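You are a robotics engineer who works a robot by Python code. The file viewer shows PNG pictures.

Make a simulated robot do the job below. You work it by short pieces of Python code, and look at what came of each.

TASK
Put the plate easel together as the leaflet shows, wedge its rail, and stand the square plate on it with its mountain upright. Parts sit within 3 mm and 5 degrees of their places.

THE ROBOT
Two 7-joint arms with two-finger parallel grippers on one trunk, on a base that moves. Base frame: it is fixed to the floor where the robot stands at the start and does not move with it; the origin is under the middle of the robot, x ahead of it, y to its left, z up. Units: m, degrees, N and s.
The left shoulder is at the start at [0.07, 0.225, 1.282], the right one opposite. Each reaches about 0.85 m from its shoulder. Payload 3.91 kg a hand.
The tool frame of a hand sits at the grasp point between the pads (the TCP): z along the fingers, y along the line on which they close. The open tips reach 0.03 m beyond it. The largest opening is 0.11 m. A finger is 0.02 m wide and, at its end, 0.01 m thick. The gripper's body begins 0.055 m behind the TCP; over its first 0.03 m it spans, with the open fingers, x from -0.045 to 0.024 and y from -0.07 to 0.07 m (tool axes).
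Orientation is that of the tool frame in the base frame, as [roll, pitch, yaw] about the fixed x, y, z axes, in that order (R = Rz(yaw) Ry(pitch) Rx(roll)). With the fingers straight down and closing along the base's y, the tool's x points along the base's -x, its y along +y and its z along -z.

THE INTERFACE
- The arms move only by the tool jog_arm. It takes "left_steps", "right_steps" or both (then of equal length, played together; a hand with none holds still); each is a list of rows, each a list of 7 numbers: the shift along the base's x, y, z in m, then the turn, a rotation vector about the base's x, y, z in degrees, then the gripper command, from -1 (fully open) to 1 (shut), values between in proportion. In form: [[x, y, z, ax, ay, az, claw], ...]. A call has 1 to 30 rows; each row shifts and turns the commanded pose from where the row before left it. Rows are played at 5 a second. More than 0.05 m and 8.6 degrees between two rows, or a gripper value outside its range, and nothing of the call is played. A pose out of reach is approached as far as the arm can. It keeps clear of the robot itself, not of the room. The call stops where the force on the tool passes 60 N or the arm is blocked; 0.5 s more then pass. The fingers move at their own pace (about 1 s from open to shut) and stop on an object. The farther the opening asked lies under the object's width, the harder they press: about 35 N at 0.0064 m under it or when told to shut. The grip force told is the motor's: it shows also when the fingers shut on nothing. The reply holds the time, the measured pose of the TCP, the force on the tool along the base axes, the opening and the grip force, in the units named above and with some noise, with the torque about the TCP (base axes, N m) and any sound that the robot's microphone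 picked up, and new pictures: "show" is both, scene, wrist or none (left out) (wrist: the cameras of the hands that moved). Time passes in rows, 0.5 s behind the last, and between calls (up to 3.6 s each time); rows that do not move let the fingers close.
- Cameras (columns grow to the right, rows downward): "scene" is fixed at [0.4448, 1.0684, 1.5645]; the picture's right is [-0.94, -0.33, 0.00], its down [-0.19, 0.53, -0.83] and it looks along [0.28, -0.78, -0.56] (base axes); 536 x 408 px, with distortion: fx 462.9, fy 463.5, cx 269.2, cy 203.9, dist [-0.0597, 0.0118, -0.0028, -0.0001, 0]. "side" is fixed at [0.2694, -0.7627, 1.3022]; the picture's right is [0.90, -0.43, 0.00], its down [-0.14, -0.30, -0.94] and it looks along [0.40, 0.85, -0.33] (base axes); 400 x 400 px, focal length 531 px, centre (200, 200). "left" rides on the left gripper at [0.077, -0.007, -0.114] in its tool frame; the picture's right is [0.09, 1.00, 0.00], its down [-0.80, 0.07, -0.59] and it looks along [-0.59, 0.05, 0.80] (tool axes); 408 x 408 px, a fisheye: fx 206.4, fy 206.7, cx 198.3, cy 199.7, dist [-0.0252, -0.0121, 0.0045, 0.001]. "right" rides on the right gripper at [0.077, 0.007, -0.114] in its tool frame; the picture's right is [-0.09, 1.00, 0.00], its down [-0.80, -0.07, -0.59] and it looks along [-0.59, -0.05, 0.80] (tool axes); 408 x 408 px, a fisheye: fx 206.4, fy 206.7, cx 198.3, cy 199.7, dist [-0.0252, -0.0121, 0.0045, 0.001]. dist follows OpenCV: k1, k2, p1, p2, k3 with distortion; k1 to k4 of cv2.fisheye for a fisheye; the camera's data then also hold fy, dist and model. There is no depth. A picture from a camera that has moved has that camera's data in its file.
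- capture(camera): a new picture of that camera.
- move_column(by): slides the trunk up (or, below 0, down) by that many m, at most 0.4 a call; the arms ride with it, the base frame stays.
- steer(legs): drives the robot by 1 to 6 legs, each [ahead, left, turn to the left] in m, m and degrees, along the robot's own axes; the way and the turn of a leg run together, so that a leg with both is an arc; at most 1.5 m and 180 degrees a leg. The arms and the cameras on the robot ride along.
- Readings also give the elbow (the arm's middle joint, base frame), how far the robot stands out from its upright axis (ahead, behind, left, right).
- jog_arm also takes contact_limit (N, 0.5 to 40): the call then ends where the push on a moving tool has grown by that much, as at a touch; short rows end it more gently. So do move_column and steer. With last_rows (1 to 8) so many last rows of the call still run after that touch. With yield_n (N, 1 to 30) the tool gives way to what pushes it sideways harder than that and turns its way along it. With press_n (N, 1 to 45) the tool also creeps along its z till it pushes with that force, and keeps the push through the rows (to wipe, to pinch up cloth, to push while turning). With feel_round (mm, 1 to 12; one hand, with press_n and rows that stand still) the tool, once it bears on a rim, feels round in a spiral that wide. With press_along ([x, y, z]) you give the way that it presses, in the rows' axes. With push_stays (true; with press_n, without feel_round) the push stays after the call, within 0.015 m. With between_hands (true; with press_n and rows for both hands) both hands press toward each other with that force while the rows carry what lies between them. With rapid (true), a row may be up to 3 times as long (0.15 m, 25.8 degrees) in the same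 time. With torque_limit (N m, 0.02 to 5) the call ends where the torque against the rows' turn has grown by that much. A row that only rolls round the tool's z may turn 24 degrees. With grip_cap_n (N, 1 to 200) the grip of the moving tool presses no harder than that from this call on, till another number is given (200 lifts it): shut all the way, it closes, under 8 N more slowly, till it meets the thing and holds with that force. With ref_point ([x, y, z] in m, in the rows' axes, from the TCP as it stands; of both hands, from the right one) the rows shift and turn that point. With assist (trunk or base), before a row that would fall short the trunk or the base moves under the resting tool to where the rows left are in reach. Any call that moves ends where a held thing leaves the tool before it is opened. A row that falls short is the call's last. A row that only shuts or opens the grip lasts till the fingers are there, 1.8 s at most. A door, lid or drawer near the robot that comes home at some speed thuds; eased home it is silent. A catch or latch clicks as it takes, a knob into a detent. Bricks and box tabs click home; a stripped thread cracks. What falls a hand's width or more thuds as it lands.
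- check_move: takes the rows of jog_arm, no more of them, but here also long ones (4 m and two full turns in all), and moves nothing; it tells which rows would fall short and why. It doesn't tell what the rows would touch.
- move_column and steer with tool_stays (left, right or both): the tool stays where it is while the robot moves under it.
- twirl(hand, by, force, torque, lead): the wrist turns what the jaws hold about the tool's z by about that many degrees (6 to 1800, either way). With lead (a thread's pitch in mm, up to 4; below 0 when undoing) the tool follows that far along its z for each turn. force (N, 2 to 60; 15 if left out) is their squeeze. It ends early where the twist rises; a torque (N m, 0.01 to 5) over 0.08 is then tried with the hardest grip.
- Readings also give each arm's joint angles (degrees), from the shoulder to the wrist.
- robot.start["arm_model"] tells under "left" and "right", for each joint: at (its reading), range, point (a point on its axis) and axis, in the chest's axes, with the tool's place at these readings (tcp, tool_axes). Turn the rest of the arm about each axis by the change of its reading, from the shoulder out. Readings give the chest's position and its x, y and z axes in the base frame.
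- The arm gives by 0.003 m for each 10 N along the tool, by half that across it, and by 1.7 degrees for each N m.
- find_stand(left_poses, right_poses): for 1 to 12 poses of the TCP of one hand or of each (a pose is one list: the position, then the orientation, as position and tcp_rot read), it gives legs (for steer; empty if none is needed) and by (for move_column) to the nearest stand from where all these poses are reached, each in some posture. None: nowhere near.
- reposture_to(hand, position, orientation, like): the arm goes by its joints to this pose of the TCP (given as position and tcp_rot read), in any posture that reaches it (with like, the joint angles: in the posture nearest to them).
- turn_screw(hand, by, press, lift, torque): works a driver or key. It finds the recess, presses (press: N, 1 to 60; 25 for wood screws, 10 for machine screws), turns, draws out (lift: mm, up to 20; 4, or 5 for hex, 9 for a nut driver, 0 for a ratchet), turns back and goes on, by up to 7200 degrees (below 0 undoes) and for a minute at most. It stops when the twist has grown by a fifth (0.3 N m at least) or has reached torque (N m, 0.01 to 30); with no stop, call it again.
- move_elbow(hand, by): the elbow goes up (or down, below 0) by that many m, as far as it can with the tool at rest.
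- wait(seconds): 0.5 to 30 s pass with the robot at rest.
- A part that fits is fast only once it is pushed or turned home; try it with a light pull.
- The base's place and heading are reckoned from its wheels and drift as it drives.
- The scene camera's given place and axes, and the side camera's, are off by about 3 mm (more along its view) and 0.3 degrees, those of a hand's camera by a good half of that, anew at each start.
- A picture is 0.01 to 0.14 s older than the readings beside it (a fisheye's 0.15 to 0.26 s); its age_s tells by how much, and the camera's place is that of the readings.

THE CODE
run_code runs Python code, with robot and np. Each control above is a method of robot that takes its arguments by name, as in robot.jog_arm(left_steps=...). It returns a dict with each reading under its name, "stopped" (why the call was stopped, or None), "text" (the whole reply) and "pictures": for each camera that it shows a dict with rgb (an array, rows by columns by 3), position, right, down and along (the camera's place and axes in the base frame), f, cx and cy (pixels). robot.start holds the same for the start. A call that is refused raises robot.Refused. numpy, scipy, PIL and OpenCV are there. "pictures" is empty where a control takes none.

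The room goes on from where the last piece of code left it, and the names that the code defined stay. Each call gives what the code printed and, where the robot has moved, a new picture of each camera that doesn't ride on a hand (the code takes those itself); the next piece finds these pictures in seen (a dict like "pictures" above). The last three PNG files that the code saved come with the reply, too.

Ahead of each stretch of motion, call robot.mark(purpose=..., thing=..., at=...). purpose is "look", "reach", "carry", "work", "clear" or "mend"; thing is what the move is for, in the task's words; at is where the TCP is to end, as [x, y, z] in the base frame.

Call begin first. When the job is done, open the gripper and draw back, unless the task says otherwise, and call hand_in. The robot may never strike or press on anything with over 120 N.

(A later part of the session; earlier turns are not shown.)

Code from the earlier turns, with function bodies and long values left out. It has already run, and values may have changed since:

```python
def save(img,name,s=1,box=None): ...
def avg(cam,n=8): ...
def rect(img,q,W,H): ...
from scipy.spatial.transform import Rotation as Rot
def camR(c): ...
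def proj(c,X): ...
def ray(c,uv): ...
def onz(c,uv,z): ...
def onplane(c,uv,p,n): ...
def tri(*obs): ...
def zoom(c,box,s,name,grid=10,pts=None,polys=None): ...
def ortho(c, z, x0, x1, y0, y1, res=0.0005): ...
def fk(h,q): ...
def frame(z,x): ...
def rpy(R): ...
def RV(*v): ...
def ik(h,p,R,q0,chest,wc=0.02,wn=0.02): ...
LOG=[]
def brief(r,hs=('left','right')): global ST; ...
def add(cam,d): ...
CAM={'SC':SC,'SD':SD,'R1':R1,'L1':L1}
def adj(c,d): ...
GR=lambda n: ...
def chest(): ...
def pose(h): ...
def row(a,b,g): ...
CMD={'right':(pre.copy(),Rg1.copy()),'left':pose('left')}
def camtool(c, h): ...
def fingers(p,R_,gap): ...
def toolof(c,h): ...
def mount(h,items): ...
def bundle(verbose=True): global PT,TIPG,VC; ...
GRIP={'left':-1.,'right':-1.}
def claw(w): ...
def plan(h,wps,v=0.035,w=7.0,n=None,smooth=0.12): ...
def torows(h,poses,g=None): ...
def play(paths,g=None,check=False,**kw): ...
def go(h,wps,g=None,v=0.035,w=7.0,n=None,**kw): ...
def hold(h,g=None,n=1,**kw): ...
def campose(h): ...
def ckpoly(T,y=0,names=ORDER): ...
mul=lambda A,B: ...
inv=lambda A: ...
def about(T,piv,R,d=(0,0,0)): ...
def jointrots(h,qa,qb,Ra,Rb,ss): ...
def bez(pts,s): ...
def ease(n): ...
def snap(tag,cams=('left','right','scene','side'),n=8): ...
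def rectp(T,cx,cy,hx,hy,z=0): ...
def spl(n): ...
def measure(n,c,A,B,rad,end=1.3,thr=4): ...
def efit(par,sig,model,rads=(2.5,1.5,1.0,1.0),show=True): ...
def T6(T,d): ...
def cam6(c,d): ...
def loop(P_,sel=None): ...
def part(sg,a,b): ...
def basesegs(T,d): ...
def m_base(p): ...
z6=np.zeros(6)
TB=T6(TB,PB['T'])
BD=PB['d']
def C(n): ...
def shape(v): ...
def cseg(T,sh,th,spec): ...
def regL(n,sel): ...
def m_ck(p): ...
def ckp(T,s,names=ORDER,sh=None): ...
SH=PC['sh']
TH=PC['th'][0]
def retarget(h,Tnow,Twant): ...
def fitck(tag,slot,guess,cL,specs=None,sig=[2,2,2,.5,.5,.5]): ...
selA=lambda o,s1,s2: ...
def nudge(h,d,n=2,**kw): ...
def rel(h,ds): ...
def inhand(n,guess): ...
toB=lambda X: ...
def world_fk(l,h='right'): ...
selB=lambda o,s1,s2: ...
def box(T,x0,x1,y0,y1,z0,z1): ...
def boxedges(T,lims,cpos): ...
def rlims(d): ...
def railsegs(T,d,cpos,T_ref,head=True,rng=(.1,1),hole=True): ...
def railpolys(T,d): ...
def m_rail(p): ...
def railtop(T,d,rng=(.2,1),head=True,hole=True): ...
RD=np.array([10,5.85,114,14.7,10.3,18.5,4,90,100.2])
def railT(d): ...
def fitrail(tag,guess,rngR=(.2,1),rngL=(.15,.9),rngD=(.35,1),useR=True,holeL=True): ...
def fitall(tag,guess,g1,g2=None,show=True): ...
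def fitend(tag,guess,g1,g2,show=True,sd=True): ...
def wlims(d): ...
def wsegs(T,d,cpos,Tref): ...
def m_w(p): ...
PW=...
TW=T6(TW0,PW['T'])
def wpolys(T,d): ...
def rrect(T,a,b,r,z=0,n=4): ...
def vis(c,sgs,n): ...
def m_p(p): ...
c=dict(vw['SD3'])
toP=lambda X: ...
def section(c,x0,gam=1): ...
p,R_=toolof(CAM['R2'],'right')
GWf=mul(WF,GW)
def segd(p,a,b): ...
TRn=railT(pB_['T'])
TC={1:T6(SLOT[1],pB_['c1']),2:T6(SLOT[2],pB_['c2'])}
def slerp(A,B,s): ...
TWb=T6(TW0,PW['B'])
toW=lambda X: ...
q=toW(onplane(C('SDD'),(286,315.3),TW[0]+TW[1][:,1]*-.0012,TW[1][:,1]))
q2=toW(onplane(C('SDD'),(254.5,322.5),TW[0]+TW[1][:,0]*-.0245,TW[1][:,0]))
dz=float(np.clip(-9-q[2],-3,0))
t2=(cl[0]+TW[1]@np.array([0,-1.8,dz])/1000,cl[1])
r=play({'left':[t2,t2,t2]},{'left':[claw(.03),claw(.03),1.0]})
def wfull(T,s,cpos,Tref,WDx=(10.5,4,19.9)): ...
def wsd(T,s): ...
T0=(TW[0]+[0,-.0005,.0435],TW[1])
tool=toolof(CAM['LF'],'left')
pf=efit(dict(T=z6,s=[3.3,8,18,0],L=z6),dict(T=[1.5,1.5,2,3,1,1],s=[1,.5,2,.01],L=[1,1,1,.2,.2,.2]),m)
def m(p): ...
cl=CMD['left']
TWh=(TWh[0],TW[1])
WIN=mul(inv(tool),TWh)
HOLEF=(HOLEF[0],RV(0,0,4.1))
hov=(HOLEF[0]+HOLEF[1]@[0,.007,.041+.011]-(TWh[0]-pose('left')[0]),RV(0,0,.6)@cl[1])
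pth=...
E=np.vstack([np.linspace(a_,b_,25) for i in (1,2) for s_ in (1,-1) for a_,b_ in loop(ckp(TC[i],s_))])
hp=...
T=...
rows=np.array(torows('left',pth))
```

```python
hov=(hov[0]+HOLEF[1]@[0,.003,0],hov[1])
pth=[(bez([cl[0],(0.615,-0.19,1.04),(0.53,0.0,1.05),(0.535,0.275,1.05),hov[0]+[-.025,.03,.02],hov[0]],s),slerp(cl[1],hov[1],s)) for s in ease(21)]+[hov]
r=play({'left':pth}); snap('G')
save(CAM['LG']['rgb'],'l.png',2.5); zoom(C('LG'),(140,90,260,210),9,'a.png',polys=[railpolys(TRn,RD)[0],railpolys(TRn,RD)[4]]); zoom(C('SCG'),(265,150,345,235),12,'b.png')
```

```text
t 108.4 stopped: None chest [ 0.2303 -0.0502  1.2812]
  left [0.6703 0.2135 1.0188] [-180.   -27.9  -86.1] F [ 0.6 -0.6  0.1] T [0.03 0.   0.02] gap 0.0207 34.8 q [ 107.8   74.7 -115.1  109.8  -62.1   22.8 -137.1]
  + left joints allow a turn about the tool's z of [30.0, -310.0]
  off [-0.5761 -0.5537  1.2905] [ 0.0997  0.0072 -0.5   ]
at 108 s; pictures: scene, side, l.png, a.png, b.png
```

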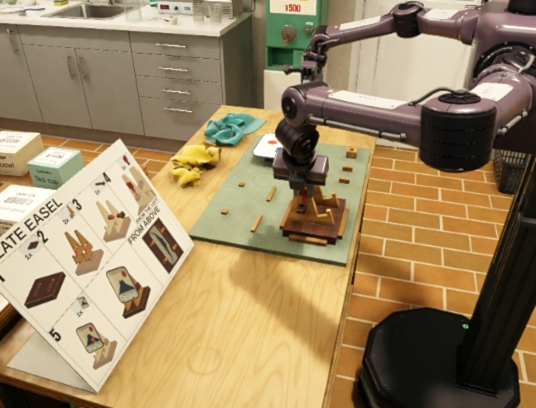

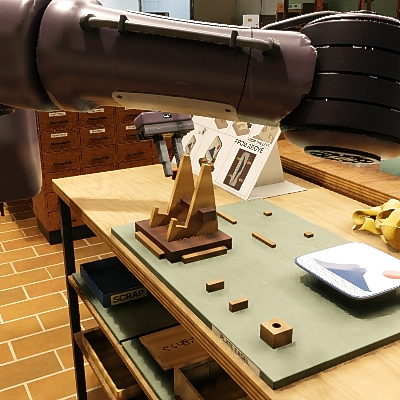

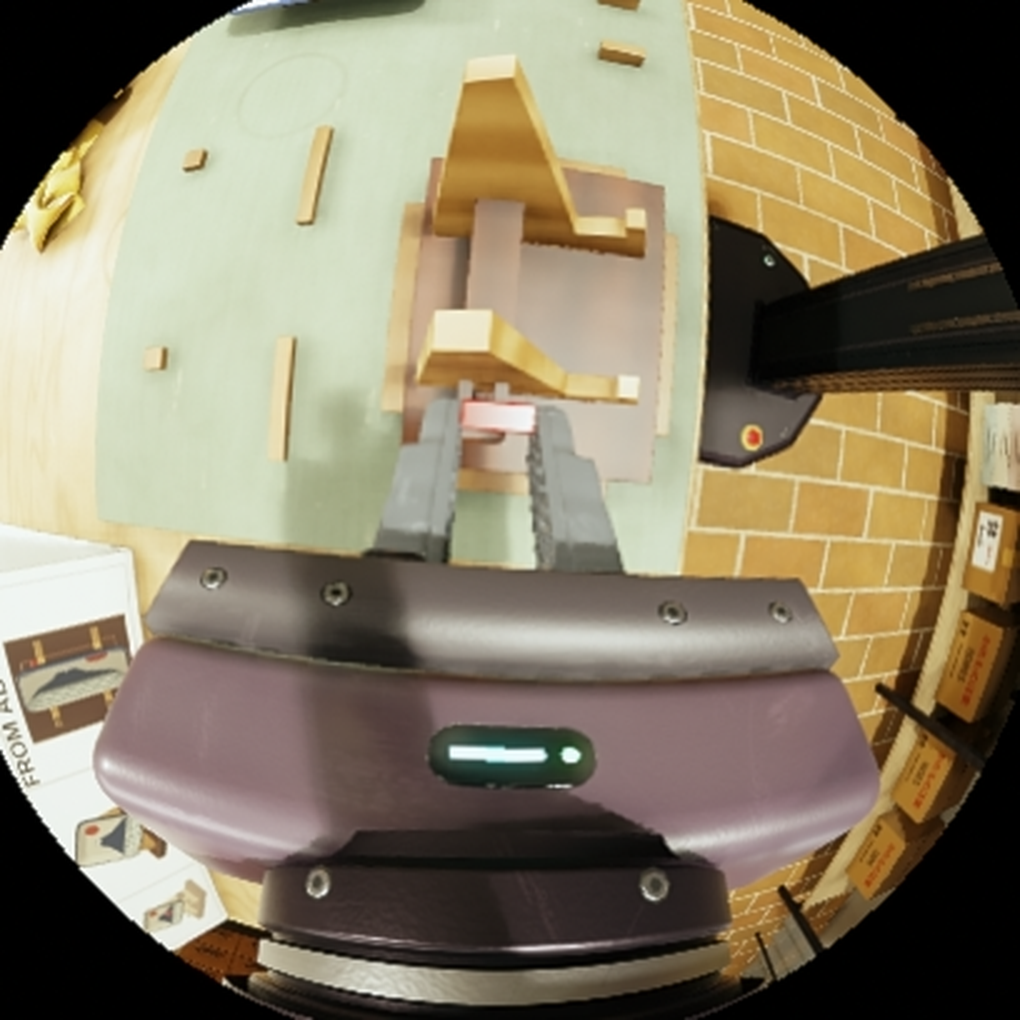

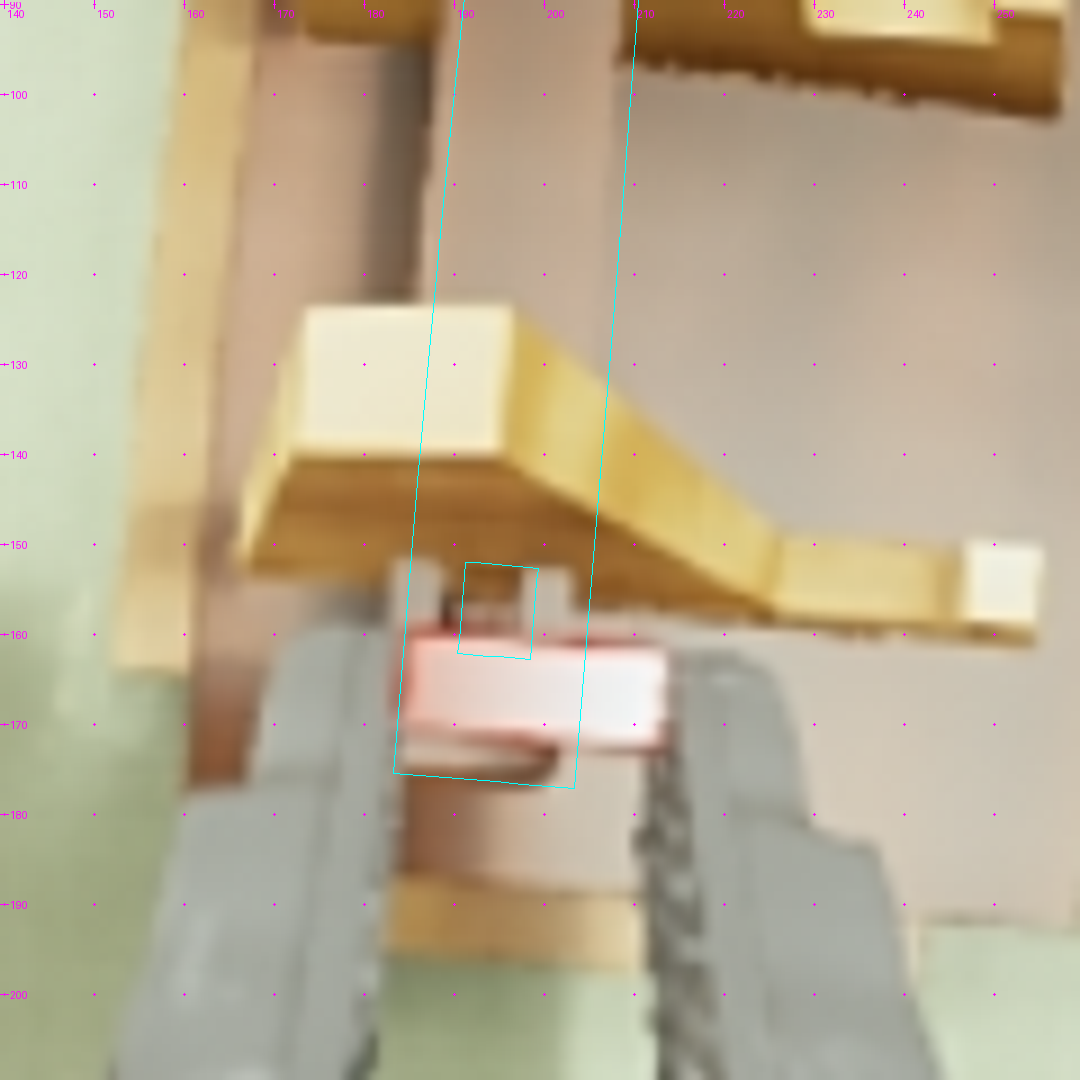

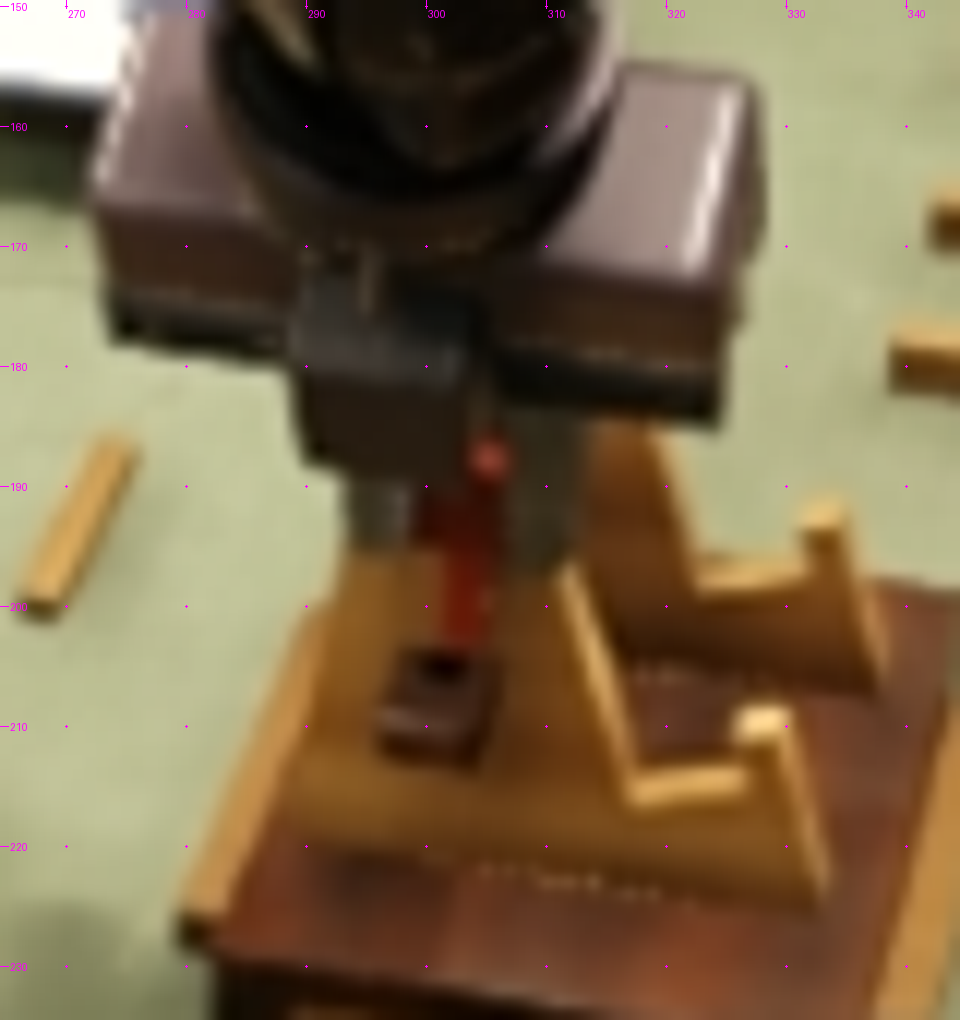

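```python
def wtip(d): return T6(T6(HOLEF,d),[0,0,41,0,0,0])   # d: shank tip relative to the slot's mouth
def fitw(tag,guess,c0=z6,hole=True,shank=True):
    o_,s1,s2=basesegs(TB,BD); rp=railpolys(TRn,RD); rs=loop(rp[0]); hl=loop(rp[4])
    st=cseg(TC[2],SH,TH,'+tip,tipb -tip,tipb |tip -seatin,tip +seatin,tip -seatout,seatin +seatout,seatin |lipout |lipin')+cseg(TC[1],SH,TH,'+tip,tipb |tip +seatin,tip +seatout,seatin +tipb,heel +tabf,toe')+[part(rs[1],.12,.4),part(rs[3],.6,.88),part(o_[1],.1,.9),o_[3]]
    if hole: st+=[part(hl[1],.1,.6),part(hl[3],.4,.9),part(rs[1],.8,.84),part(rs[3],.16,.2)]*3
    else: st+=[part(rs[1],.92,.99),part(rs[3],.01,.08),rs[2]]*2
    pc=efit(dict(L=c0),dict(L=[3,3,3,.3,.3,.3]),lambda p:{'L'+tag:(cam6(C('L'+tag),p['L']),st)},rads=(4,3,2,1.5,1)); c=cam6(C('L'+tag),pc['L'])
    # wedge by the camera's own motion
    Tc=lambda c:(np.array(c['position']),camR(c).T)
    Wc=mul(mul(Tc(c),inv(Tc(C('L'+tag)))),mul(toolof(CAM['L'+tag],'left'),WIN))
    tipd=mul(inv(HOLEF),T6(Wc,[0,0,-41,0,0,0])); g=np.r_[tipd[0]*1000,Rot.from_matrix(tipd[1]).as_rotvec(degrees=True)]; print('by in-hand model',g)
    def m(p):
        T=wtip(p['T']); V,S_=wfull(T,[3.6,8,21,0],0,0); out={'L'+tag:(c,loop(wpolys(T,[10.5,4,20])[0]))}
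        if shank: out['SC'+tag]=(C('SC'+tag),[part((S_[1,1,0],S_[1,1,1]),.1,.8),part((S_[0,0,0],S_[0,0,1]),.1,.6),(V[0,1,0],V[1,1,0])])
        return out
    d=efit(dict(T=g),dict(T=[1.5,1.5,1,.4,.3,.5]),m,rads=(2,1.5,1,1))['T']; T=wtip(d)
    pl=wpolys(T,[10.5,4,20])+[rectp(T,0,0,.0036,.004,-.041),rp[0],rp[4]]
    zoom(c,(150,110,250,200),10,'a.png',polys=pl+[ckp(TC[2],1)]); zoom(C('SC'+tag),(280,170,330,225),18,'b.png',polys=pl)
    return d
dW=fitw('G',[-2,10,12,0,0,0],[2,-1,0,0,0,0])
```

```text
{'LG': (244, 0.2)}
  L [ 0.44  0.41 -0.98  0.02 -0.43 -0.03] +- [0.09 0.08 0.12 0.03 0.03 0.04]
by in-hand model [-1.1954 10.0479 13.9519  0.1772 -0.0482  0.3547]
{'LG': (32, 0.36), 'SCG': (7, 0.27)}
  T [-0.54  9.88 14.53  0.11  0.05  0.12] +- [0.26 0.29 0.4  0.39 0.29 0.35]
at 108 s; pictures: a.png, b.png
```

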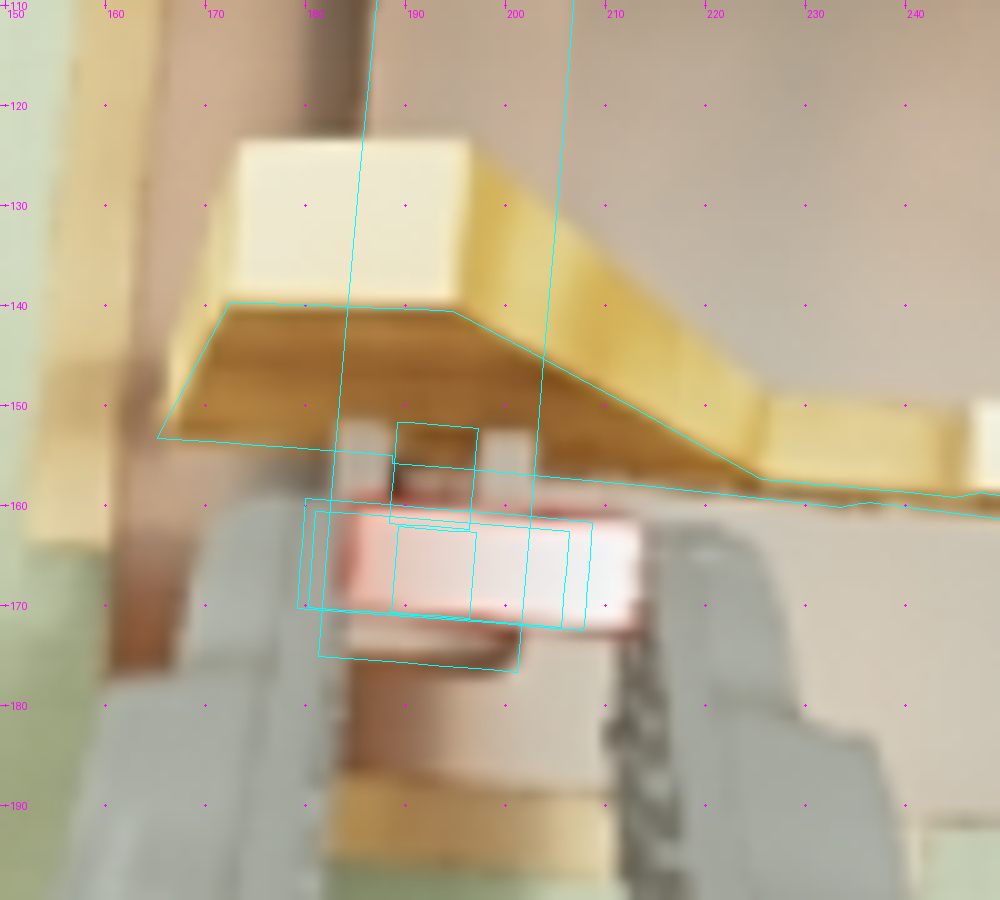

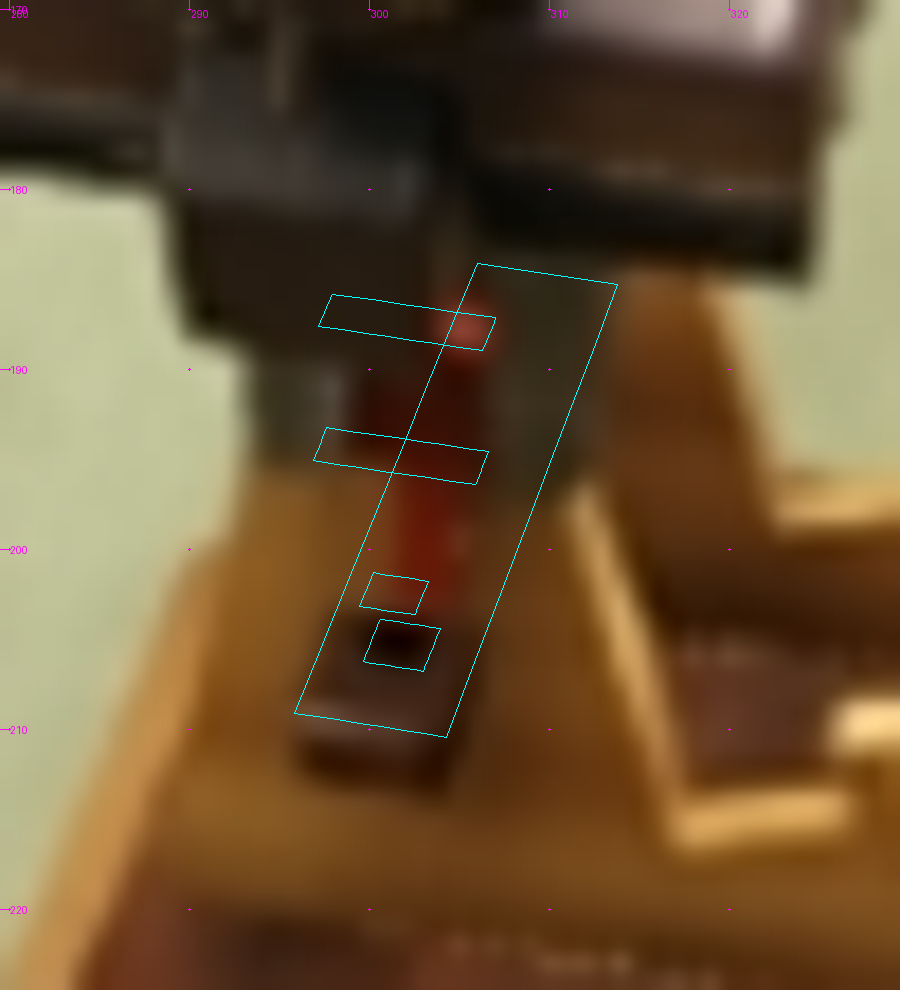

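```python
WIN=T6(WIN,[-2.7,0,0,0,0,0])
dW=fitw('G',None,[.4,.4,-1,0,-.4,0])
```

```text
{'LG': (244, 0.2)}
  L [ 0.43  0.42 -0.97  0.01 -0.42 -0.04] +- [0.09 0.08 0.12 0.03 0.03 0.04]
by in-hand model [-3.883  10.0252 13.948   0.1703 -0.0497  0.3434]
{'LG': (38, 0.3), 'SCG': (9, 0.47)}
  T [-4.3   9.77 13.75  0.08 -0.05  0.66] +- [0.21 0.28 0.46 0.39 0.28 0.34]
at 108 s; pictures: a.png, b.png
```

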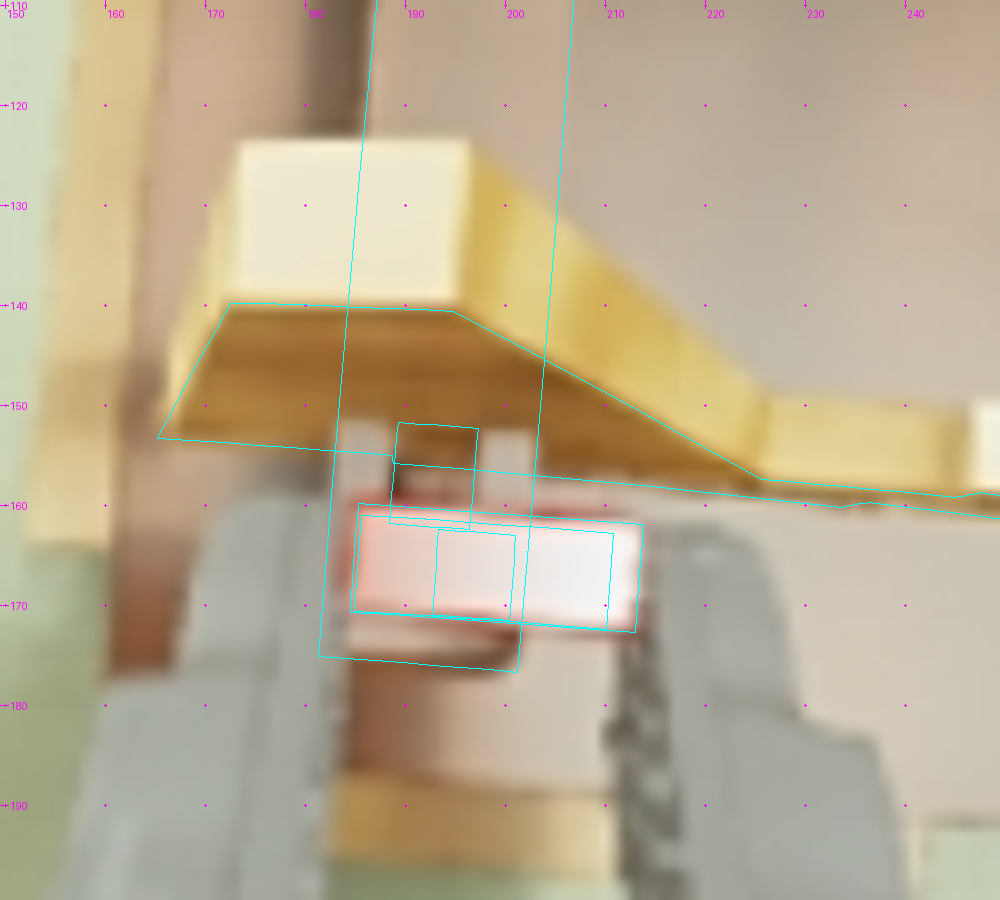

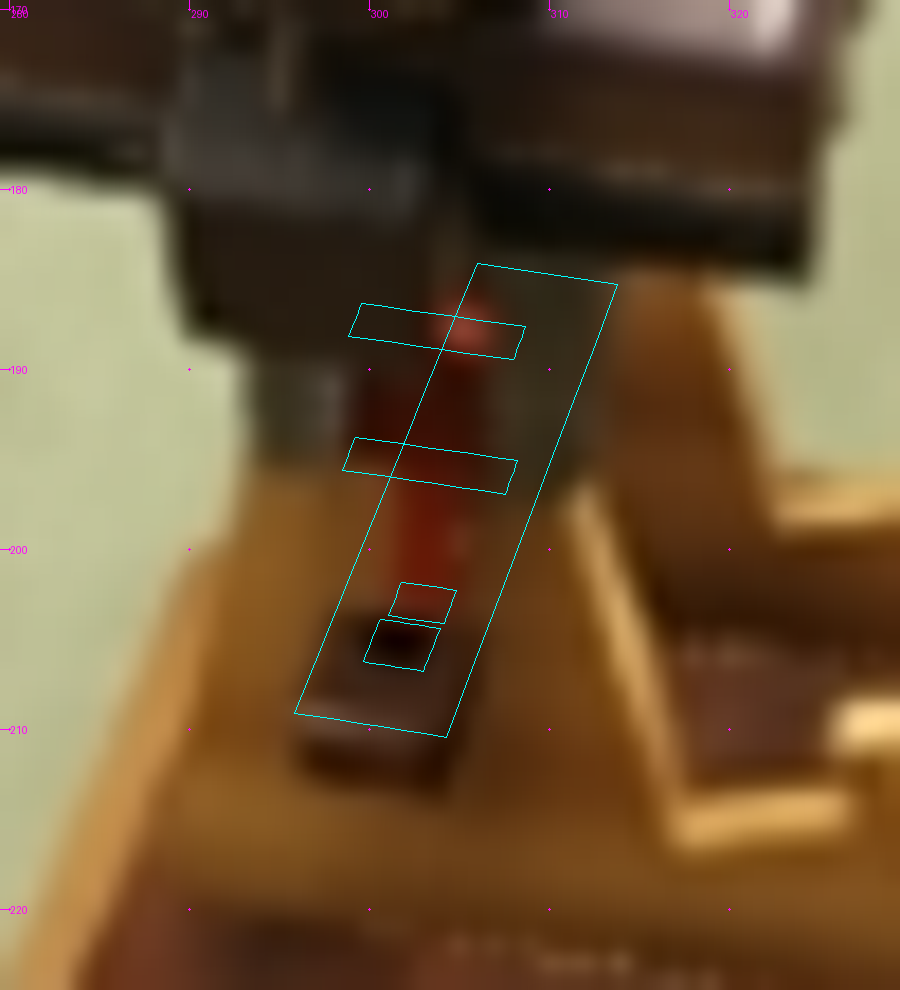

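```python
WIN=T6(WIN,[-.4,-.25,-.2,0,0,0])
def relL(ds): return [(CMD['left'][0]+HOLEF[1]@np.array(d,float)/1000,CMD['left'][1]) for d in ds]
dv=np.array([0,1.0,2.8])-dW[:3]
play({'left':relL([dv*s for s in (.25,.7,.95,1,1)])}); snap('H')
dW=fitw('H',None,[.4,.4,-1,0,-.4,0],hole=False)
```

```text
t 109.5 stopped: None chest [ 0.2303 -0.0501  1.2812]
  left [0.6761 0.2058 1.0108] [-179.9  -28.   -86. ] F [ 0.5 -1.1 -0.4] T [ 0.    0.01 -0.01] gap 0.0207 34.8 q [ 106.2   72.9 -115.3  109.1  -60.1   22.1 -136.3]
  + left joints allow a turn about the tool's z of [40.0, -310.0]
  off [0.304  0.1892 4.2407] [ 0.0065 -0.0881 -0.3531]
{'LH': (264, 0.22)}
  L [-0.22  0.23 -2.68 -0.28 -0.49 -0.07] +- [0.08 0.07 0.09 0.03 0.03 0.03]
by in-hand model [-0.4047  0.3556  4.8944 -0.0032 -0.0559  0.3817]
{'LH': (39, 0.29), 'SCH': (9, 0.47)}
  T [-0.31  0.4   4.56 -0.03 -0.25  0.53] +- [0.21 0.28 0.47 0.39 0.29 0.34]
at 110 s; pictures: scene, side, a.png, b.png
```

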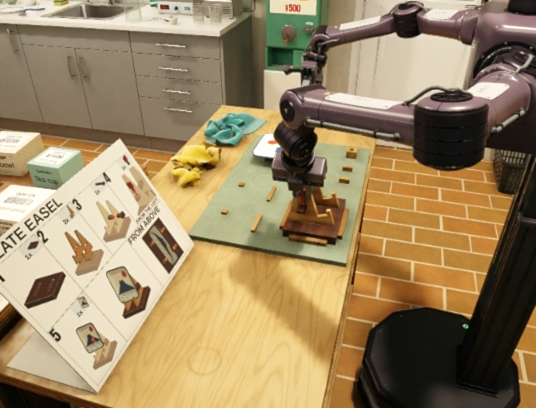

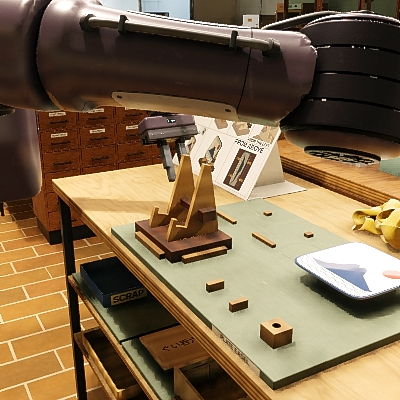

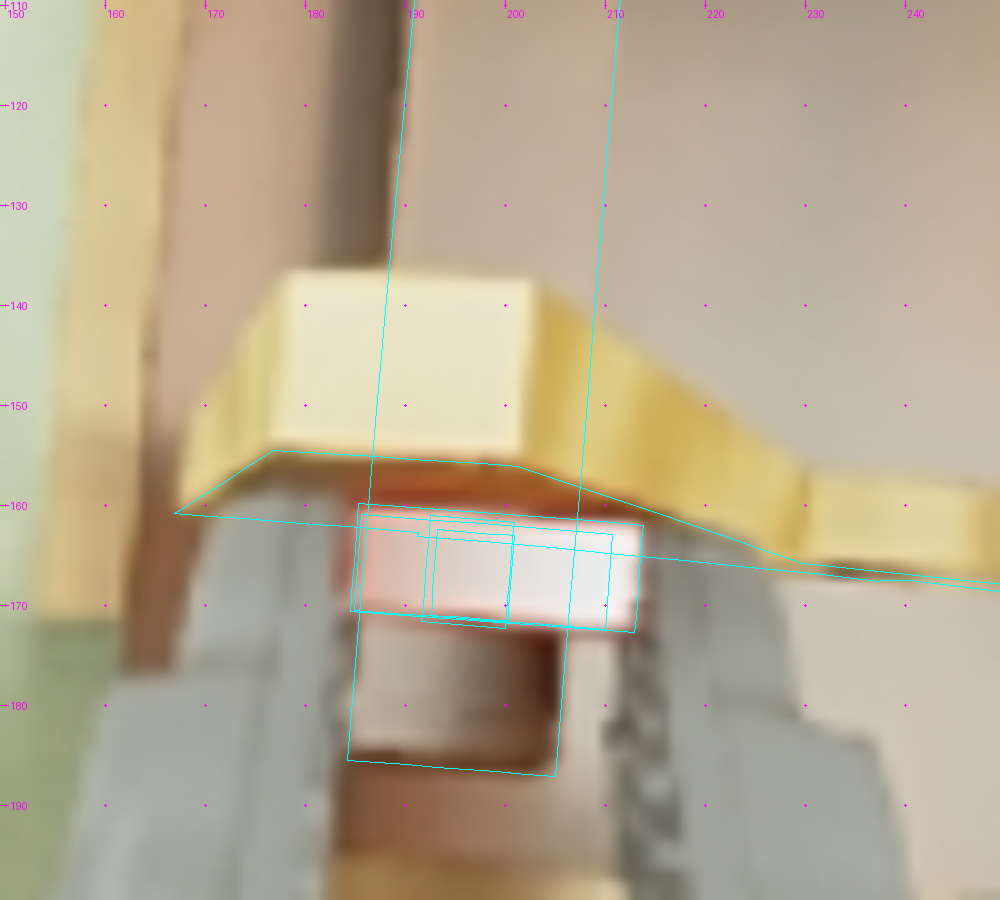

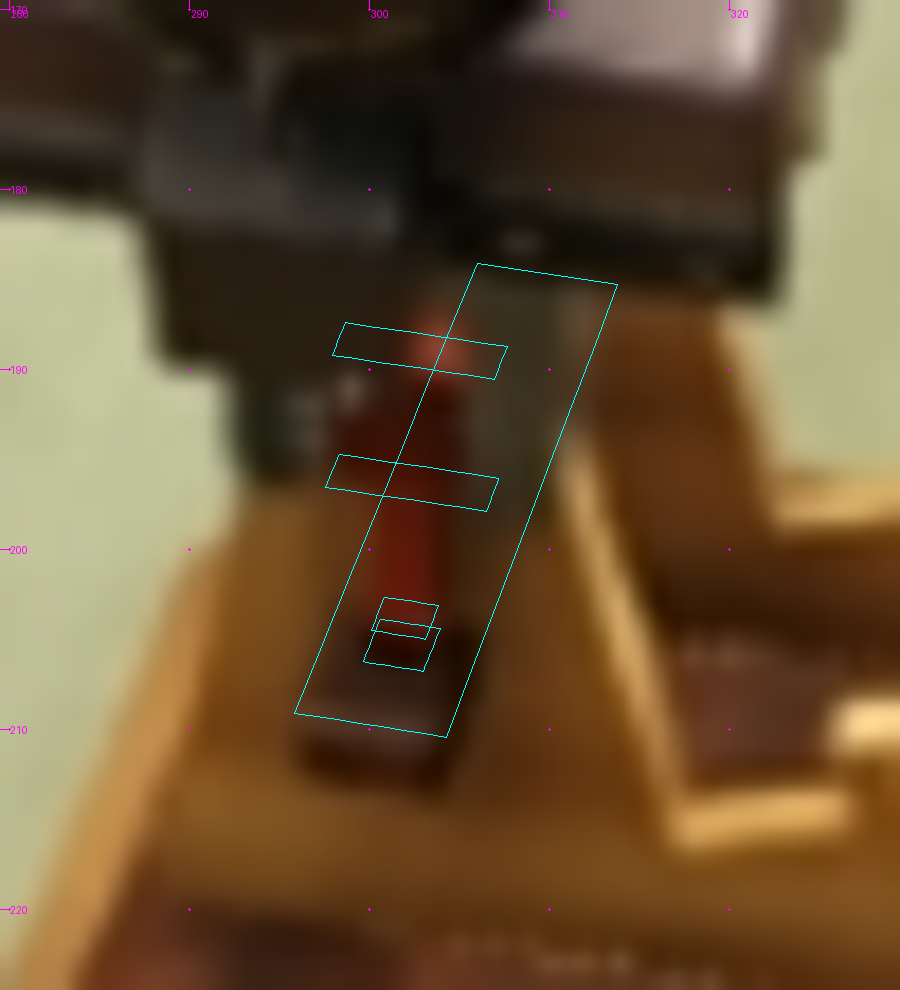

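```python
cl=CMD['left']; zH=campose('left')[0][2]
robot.mark(purpose='work',thing='wedge',at=list(cl[0]-[0,0,.0255]))
path=relL([[.3,-.5,-z] for z in (1,2.3,3.5,4.6,5.7,7,8.5,10.5,13,15.5,18,20,22,23.5,25,26,27,28)])
r=play({'left':path},contact_limit=5); print(r['text'][-200:]); snap('I')
dW=fitw('I',None,[0,.3,-2,-.1,-.45,0],hole=False,shank=False)
```

```text
t 113.9 stopped: stopped in row 18 (left hand): the force on the tool changed by as much as was asked; the commanded pose now lies on the row's line, as far along as the tool got chest [ 0.2303 -0.0501  1.2811]
  left [0.6752 0.2058 0.9834] [-179.9  -28.1  -86.1] F [0.4 0.  0.2] T [ 0.03  0.   -0.01] gap 0.0207 34.8 q [ 102.6   72.  -116.2  107.7  -56.4   20.6 -137.5]
  + left joints allow a turn about the tool's z of [30.0, -310.0]
  + stopped in row 18 (left hand) the force on the tool changed by as much as was asked; the commanded pose now lies on the row's line, as far along as the tool got
 1.0, -0.0002], [0.0043, 0.0001, 1.0]]
stopped in row 18 (left hand): the force on the tool changed by as much as was asked; the commanded pose now lies on the row's line, as far along as the tool got
{'LI': (276, 0.21)}
  L [-1.63  2.44 -2.98 -0.53 -0.33 -0.23] +- [0.05 0.05 0.07 0.02 0.02 0.03]
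by in-hand model [  0.3183   0.1602 -20.6289  -0.4357  -0.1024   0.0361]
{'LI': (39, 0.21)}
  T [  0.17   0.19 -22.46  -0.43  -0.1    0.09] +- [0.22 0.28 0.61 0.39 0.3  0.32]
at 114 s; pictures: scene, side, a.png, b.png
```

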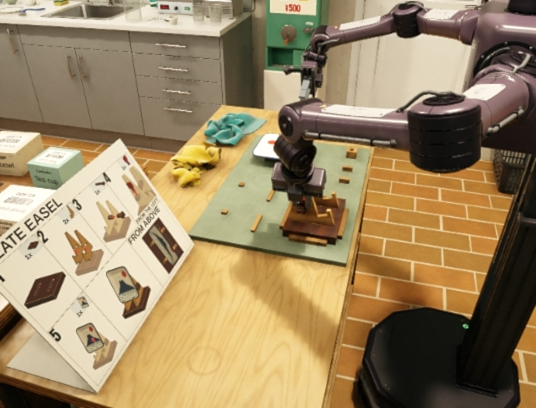

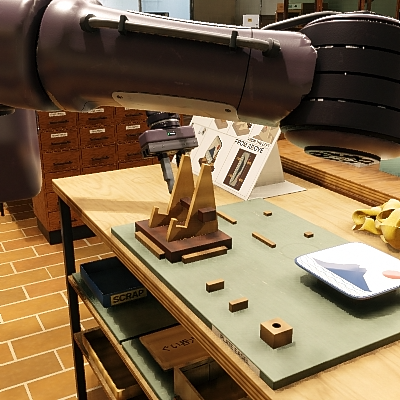

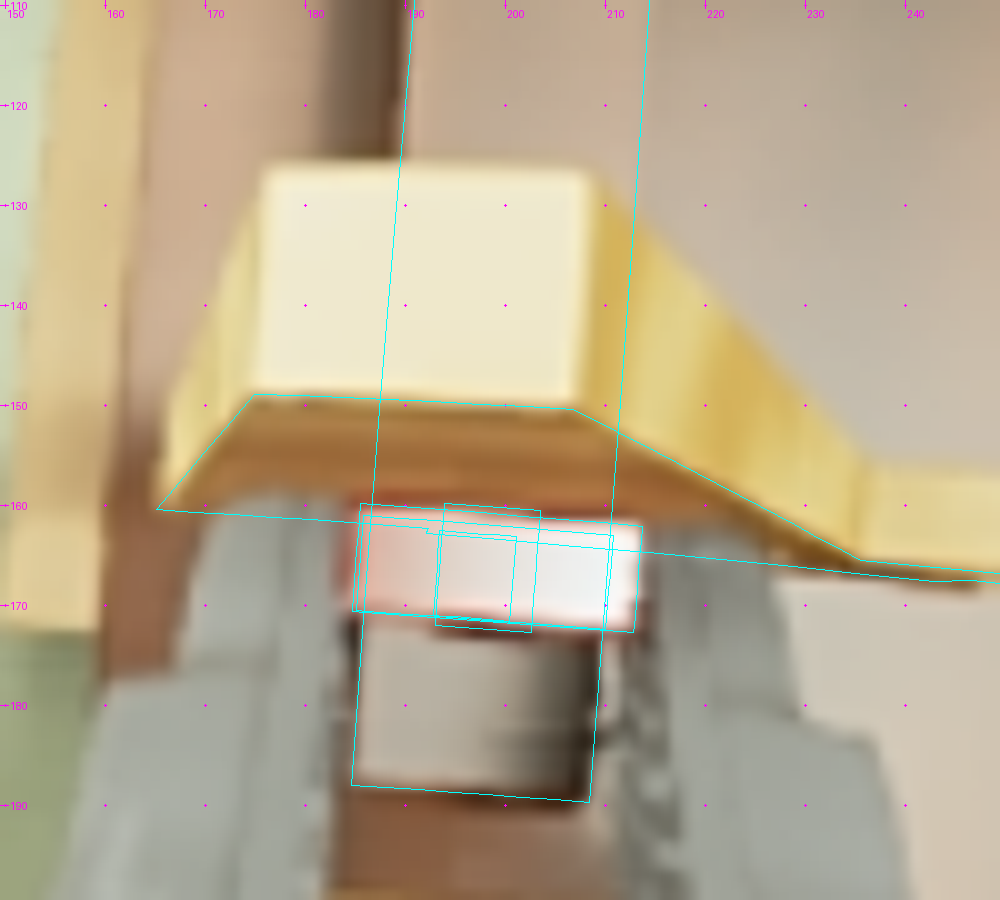

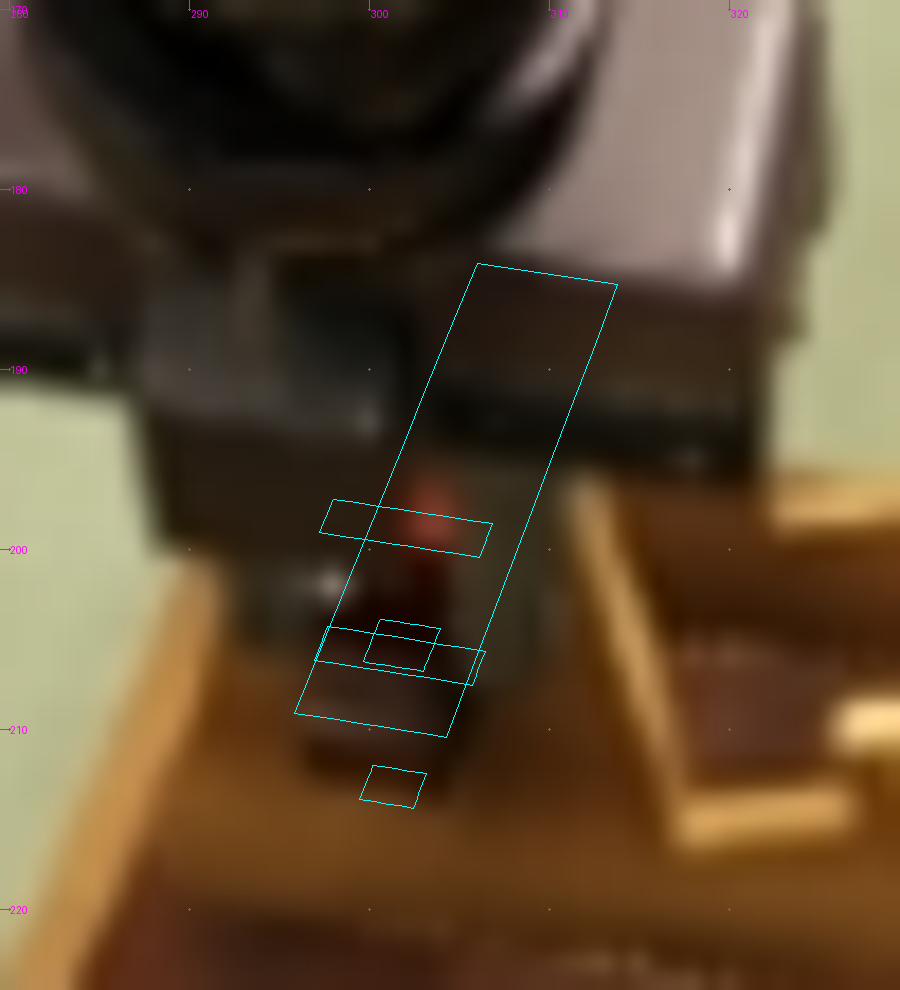

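```python
import inspect
print(CMD,GRIP)
snap('J')
save(CAM['LJ']['rgb'],'lJ.png',2)
```

```text
{'right': (array([ 0.815, -0.305,  1.03 ]), array([[ 0.9979,  0.0221, -0.0606],
       [ 0.0645, -0.3413,  0.9377],
       [-0.    , -0.9397, -0.342 ]])), 'left': (array([0.6752, 0.2058, 0.9834]), array([[ 0.0677, -0.9971,  0.036 ],
       [-0.8803, -0.0767, -0.4681],
       [ 0.4695,  0.    , -0.8829]]))} {'left': 1.0, 'right': 0.6727272727272727}
at 114 s; pictures: lJ.png
```

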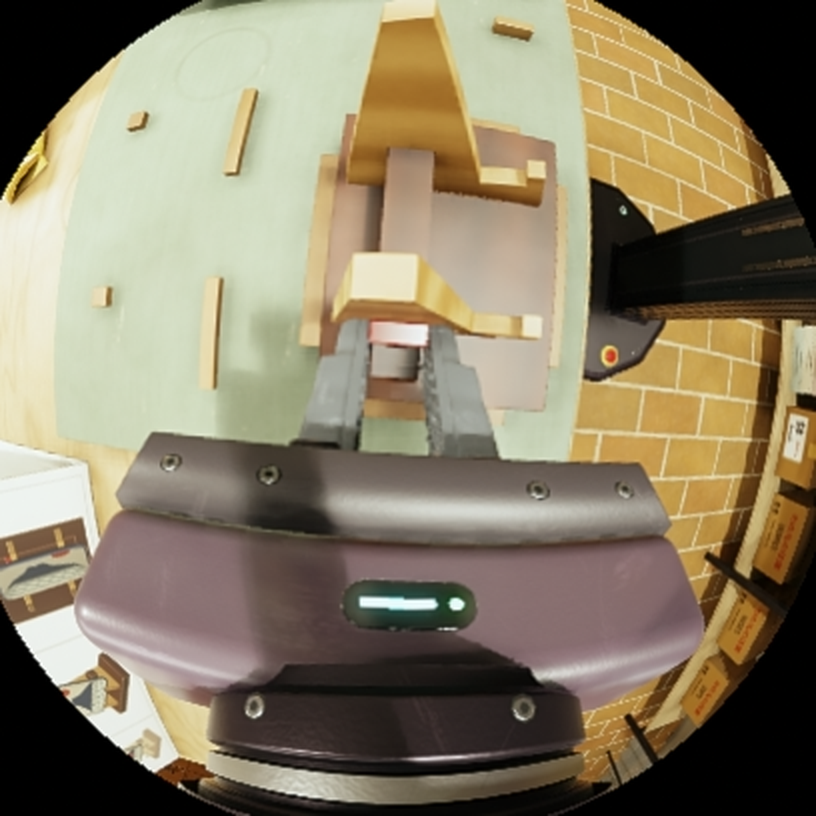

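```python
c=C('SCJ'); p=proj(c,np.array([HOLEF]))[0]; print(p)
zoom(c,(int(p[0])-30,int(p[1])-35,int(p[0])+30,int(p[1])+25),14,'a.png',grid=0)
c=C('SDJ'); p=proj(c,np.array([HOLEF]))[0]; print(p)
save(CAM['SCJ']['rgb'],'b.png',2); save(CAM['SDJ']['rgb'],'c.png',2)
for l in LOG[-4:]: print(l['text'])
```

```text
Traceback (most recent call last):
  File "code73", line 1, in <module>
    c=C('SCJ'); p=proj(c,np.array([HOLEF]))[0]; print(p)
                         ~~~~~~~~^^^^^^^^^
ValueError: setting an array element with a sequence. The requested array has an inhomogeneous shape after 3 dimensions. The detected shape was (1, 2, 3) + inhomogeneous part.
at 114 s; pictures: none, as the robot has not moved
```

```python
c=C('SCJ'); p=proj(c,np.array([HOLEF[0]]))[0]; print(p)
zoom(c,(int(p[0])-30,int(p[1])-35,int(p[0])+30,int(p[1])+25),14,'a.png',grid=0)
c=C('SDJ'); p=proj(c,np.array([HOLEF[0]]))[0]; print(p)
save(CAM['SCJ']['rgb'],'b.png',2); save(CAM['SDJ']['rgb'],'c.png',2)
for l in LOG[-4:]: print(l['text'])
```

```text
[301.8206 205.337 ]
[181.0425 195.8471]
t: 103.1
left_position: [0.6315, -0.2197, 0.9774]
left_tcp_rot: [-180.0, -27.9, -86.5]
left_contact_force: [-0.5, 0.5, 0.4]
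left_torque: [0.02, 0.0, 0.02]
left_finger_gap: 0.0207
left_finger_force: 34.8
left_joint angles: [93.2, 5.4, -106.7, 95.2, -45.3, -0.4, -86.2]
left_elbow: [0.5959, 0.1824, 1.2958]
right_position: [0.8164, -0.3052, 1.0289]
right_tcp_rot: [-109.8, -0.2, 3.8]
right_contact_force: [-0.1, -0.1, -0.7]
right_torque: [0.01, 0.05, 0.01]
right_finger_gap: 0.0177
right_finger_force: 0.0
right_joint angles: [84.2, 41.1, -107.5, 45.2, -55.9, 81.2, -74.0]
right_elbow: [0.5294, -0.4614, 1.2516]
left joints allow a turn about the tool's z of: [110.0, -280.0]
trunk travel left (down, up): [-0.777, 0.163]
robot x, y, heading: [0.2218, -0.0513, -0.3]
stands out: [0.705, 0.265, 0.291, 0.482]
chest position: [0.231, -0.0539, 1.2831]
chest axes: [[0.9999, -0.0089, -0.0048], [0.0089, 1.0, 0.0018], [0.0047, -0.0019, 1.0]]
t: 108.4
left_position: [0.6703, 0.2135, 1.0188]
left_tcp_rot: [-180.0, -27.9, -86.1]
left_contact_force: [0.6, -0.6, 0.1]
left_torque: [0.03, 0.0, 0.02]
left_finger_gap: 0.0207
left_finger_force: 34.8
left_joint angles: [107.8, 74.7, -115.1, 109.8, -62.1, 22.8, -137.1]
left_elbow: [0.3952, 0.4588, 1.3012]
right_position: [0.8147, -0.3038, 1.0301]
right_tcp_rot: [-109.9, -0.2, 3.8]
right_contact_force: [0.1, 0.3, -0.2]
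right_torque: [-0.01, 0.01, -0.01]
right_finger_gap: 0.0177
right_finger_force: 0.1
right_joint angles: [84.4, 41.2, -107.5, 45.3, -55.9, 81.3, -73.9]
right_elbow: [0.5284, -0.462, 1.2558]
left joints allow a turn about the tool's z of: [30.0, -310.0]
trunk travel left (down, up): [-0.777, 0.163]
robot x, y, heading: [0.2218, -0.0513, -0.3]
stands out: [0.705, 0.265, 0.581, 0.48]
chest position: [0.2303, -0.0502, 1.2812]
chest axes: [[1.0, -0.0089, -0.0043], [0.0089, 1.0, -0.0001], [0.0043, 0.0001, 1.0]]
t: 109.5
left_position: [0.6761, 0.2058, 1.0108]
left_tcp_rot: [-179.9, -28.0, -86.0]
left_contact_force: [0.5, -1.1, -0.4]
left_torque: [0.0, 0.01, -0.01]
left_finger_gap: 0.0207
left_finger_force: 34.8
left_joint angles: [106.2, 72.9, -115.3, 109.1, -60.1, 22.1, -136.3]
left_elbow: [0.4056, 0.4529, 1.3015]
right_position: [0.8146, -0.3038, 1.0301]
right_tcp_rot: [-109.9, -0.2, 3.8]
right_contact_force: [-0.7, 0.8, 0.3]
right_torque: [0.0, -0.03, 0.0]
right_finger_gap: 0.0177
right_finger_force: 0.0
right_joint angles: [84.4, 41.2, -107.5, 45.4, -56.0, 81.3, -74.0]
right_elbow: [0.5292, -0.4602, 1.2556]
left joints allow a turn about the tool's z of: [40.0, -310.0]
trunk travel left (down, up): [-0.777, 0.163]
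robot x, y, heading: [0.2218, -0.0513, -0.3]
stands out: [0.705, 0.265, 0.579, 0.48]
chest position: [0.2303, -0.0501, 1.2812]
chest axes: [[1.0, -0.0089, -0.0043], [0.0089, 1.0, -0.0002], [0.0043, 0.0001, 1.0]]
t: 113.9
left_position: [0.6752, 0.2058, 0.9834]
left_tcp_rot: [-179.9, -28.1, -86.1]
left_contact_force: [0.4, 0.0, 0.2]
left_torque: [0.03, 0.0, -0.01]
left_finger_gap: 0.0207
left_finger_force: 34.8
left_joint angles: [102.6, 72.0, -116.2, 107.7, -56.4, 20.6, -137.5]
left_elbow: [0.4067, 0.4523, 1.2992]
right_position: [0.8147, -0.3038, 1.03]
right_tcp_rot: [-109.9, -0.2, 3.8]
right_contact_force: [-0.3, 0.2, 0.0]
right_torque: [-0.02, -0.01, 0.0]
right_finger_gap: 0.0177
right_finger_force: 0.1
right_joint angles: [84.4, 41.2, -107.5, 45.3, -55.9, 81.3, -73.9]
right_elbow: [0.5304, -0.4602, 1.2508]
left joints allow a turn about the tool's z of: [30.0, -310.0]
trunk travel left (down, up): [-0.777, 0.163]
robot x, y, heading: [0.2218, -0.0513, -0.3]
stands out: [0.705, 0.265, 0.577, 0.48]
chest position: [0.2303, -0.0501, 1.2811]
chest axes: [[1.0, -0.009, -0.0043], [0.009, 1.0, -0.0002], [0.0043, 0.0001, 1.0]]
stopped in row 18 (left hand): the force on the tool changed by as much as was asked; the commanded pose now lies on the row's line, as far along as the tool got
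at 114 s; pictures: a.png, b.png, c.png
```

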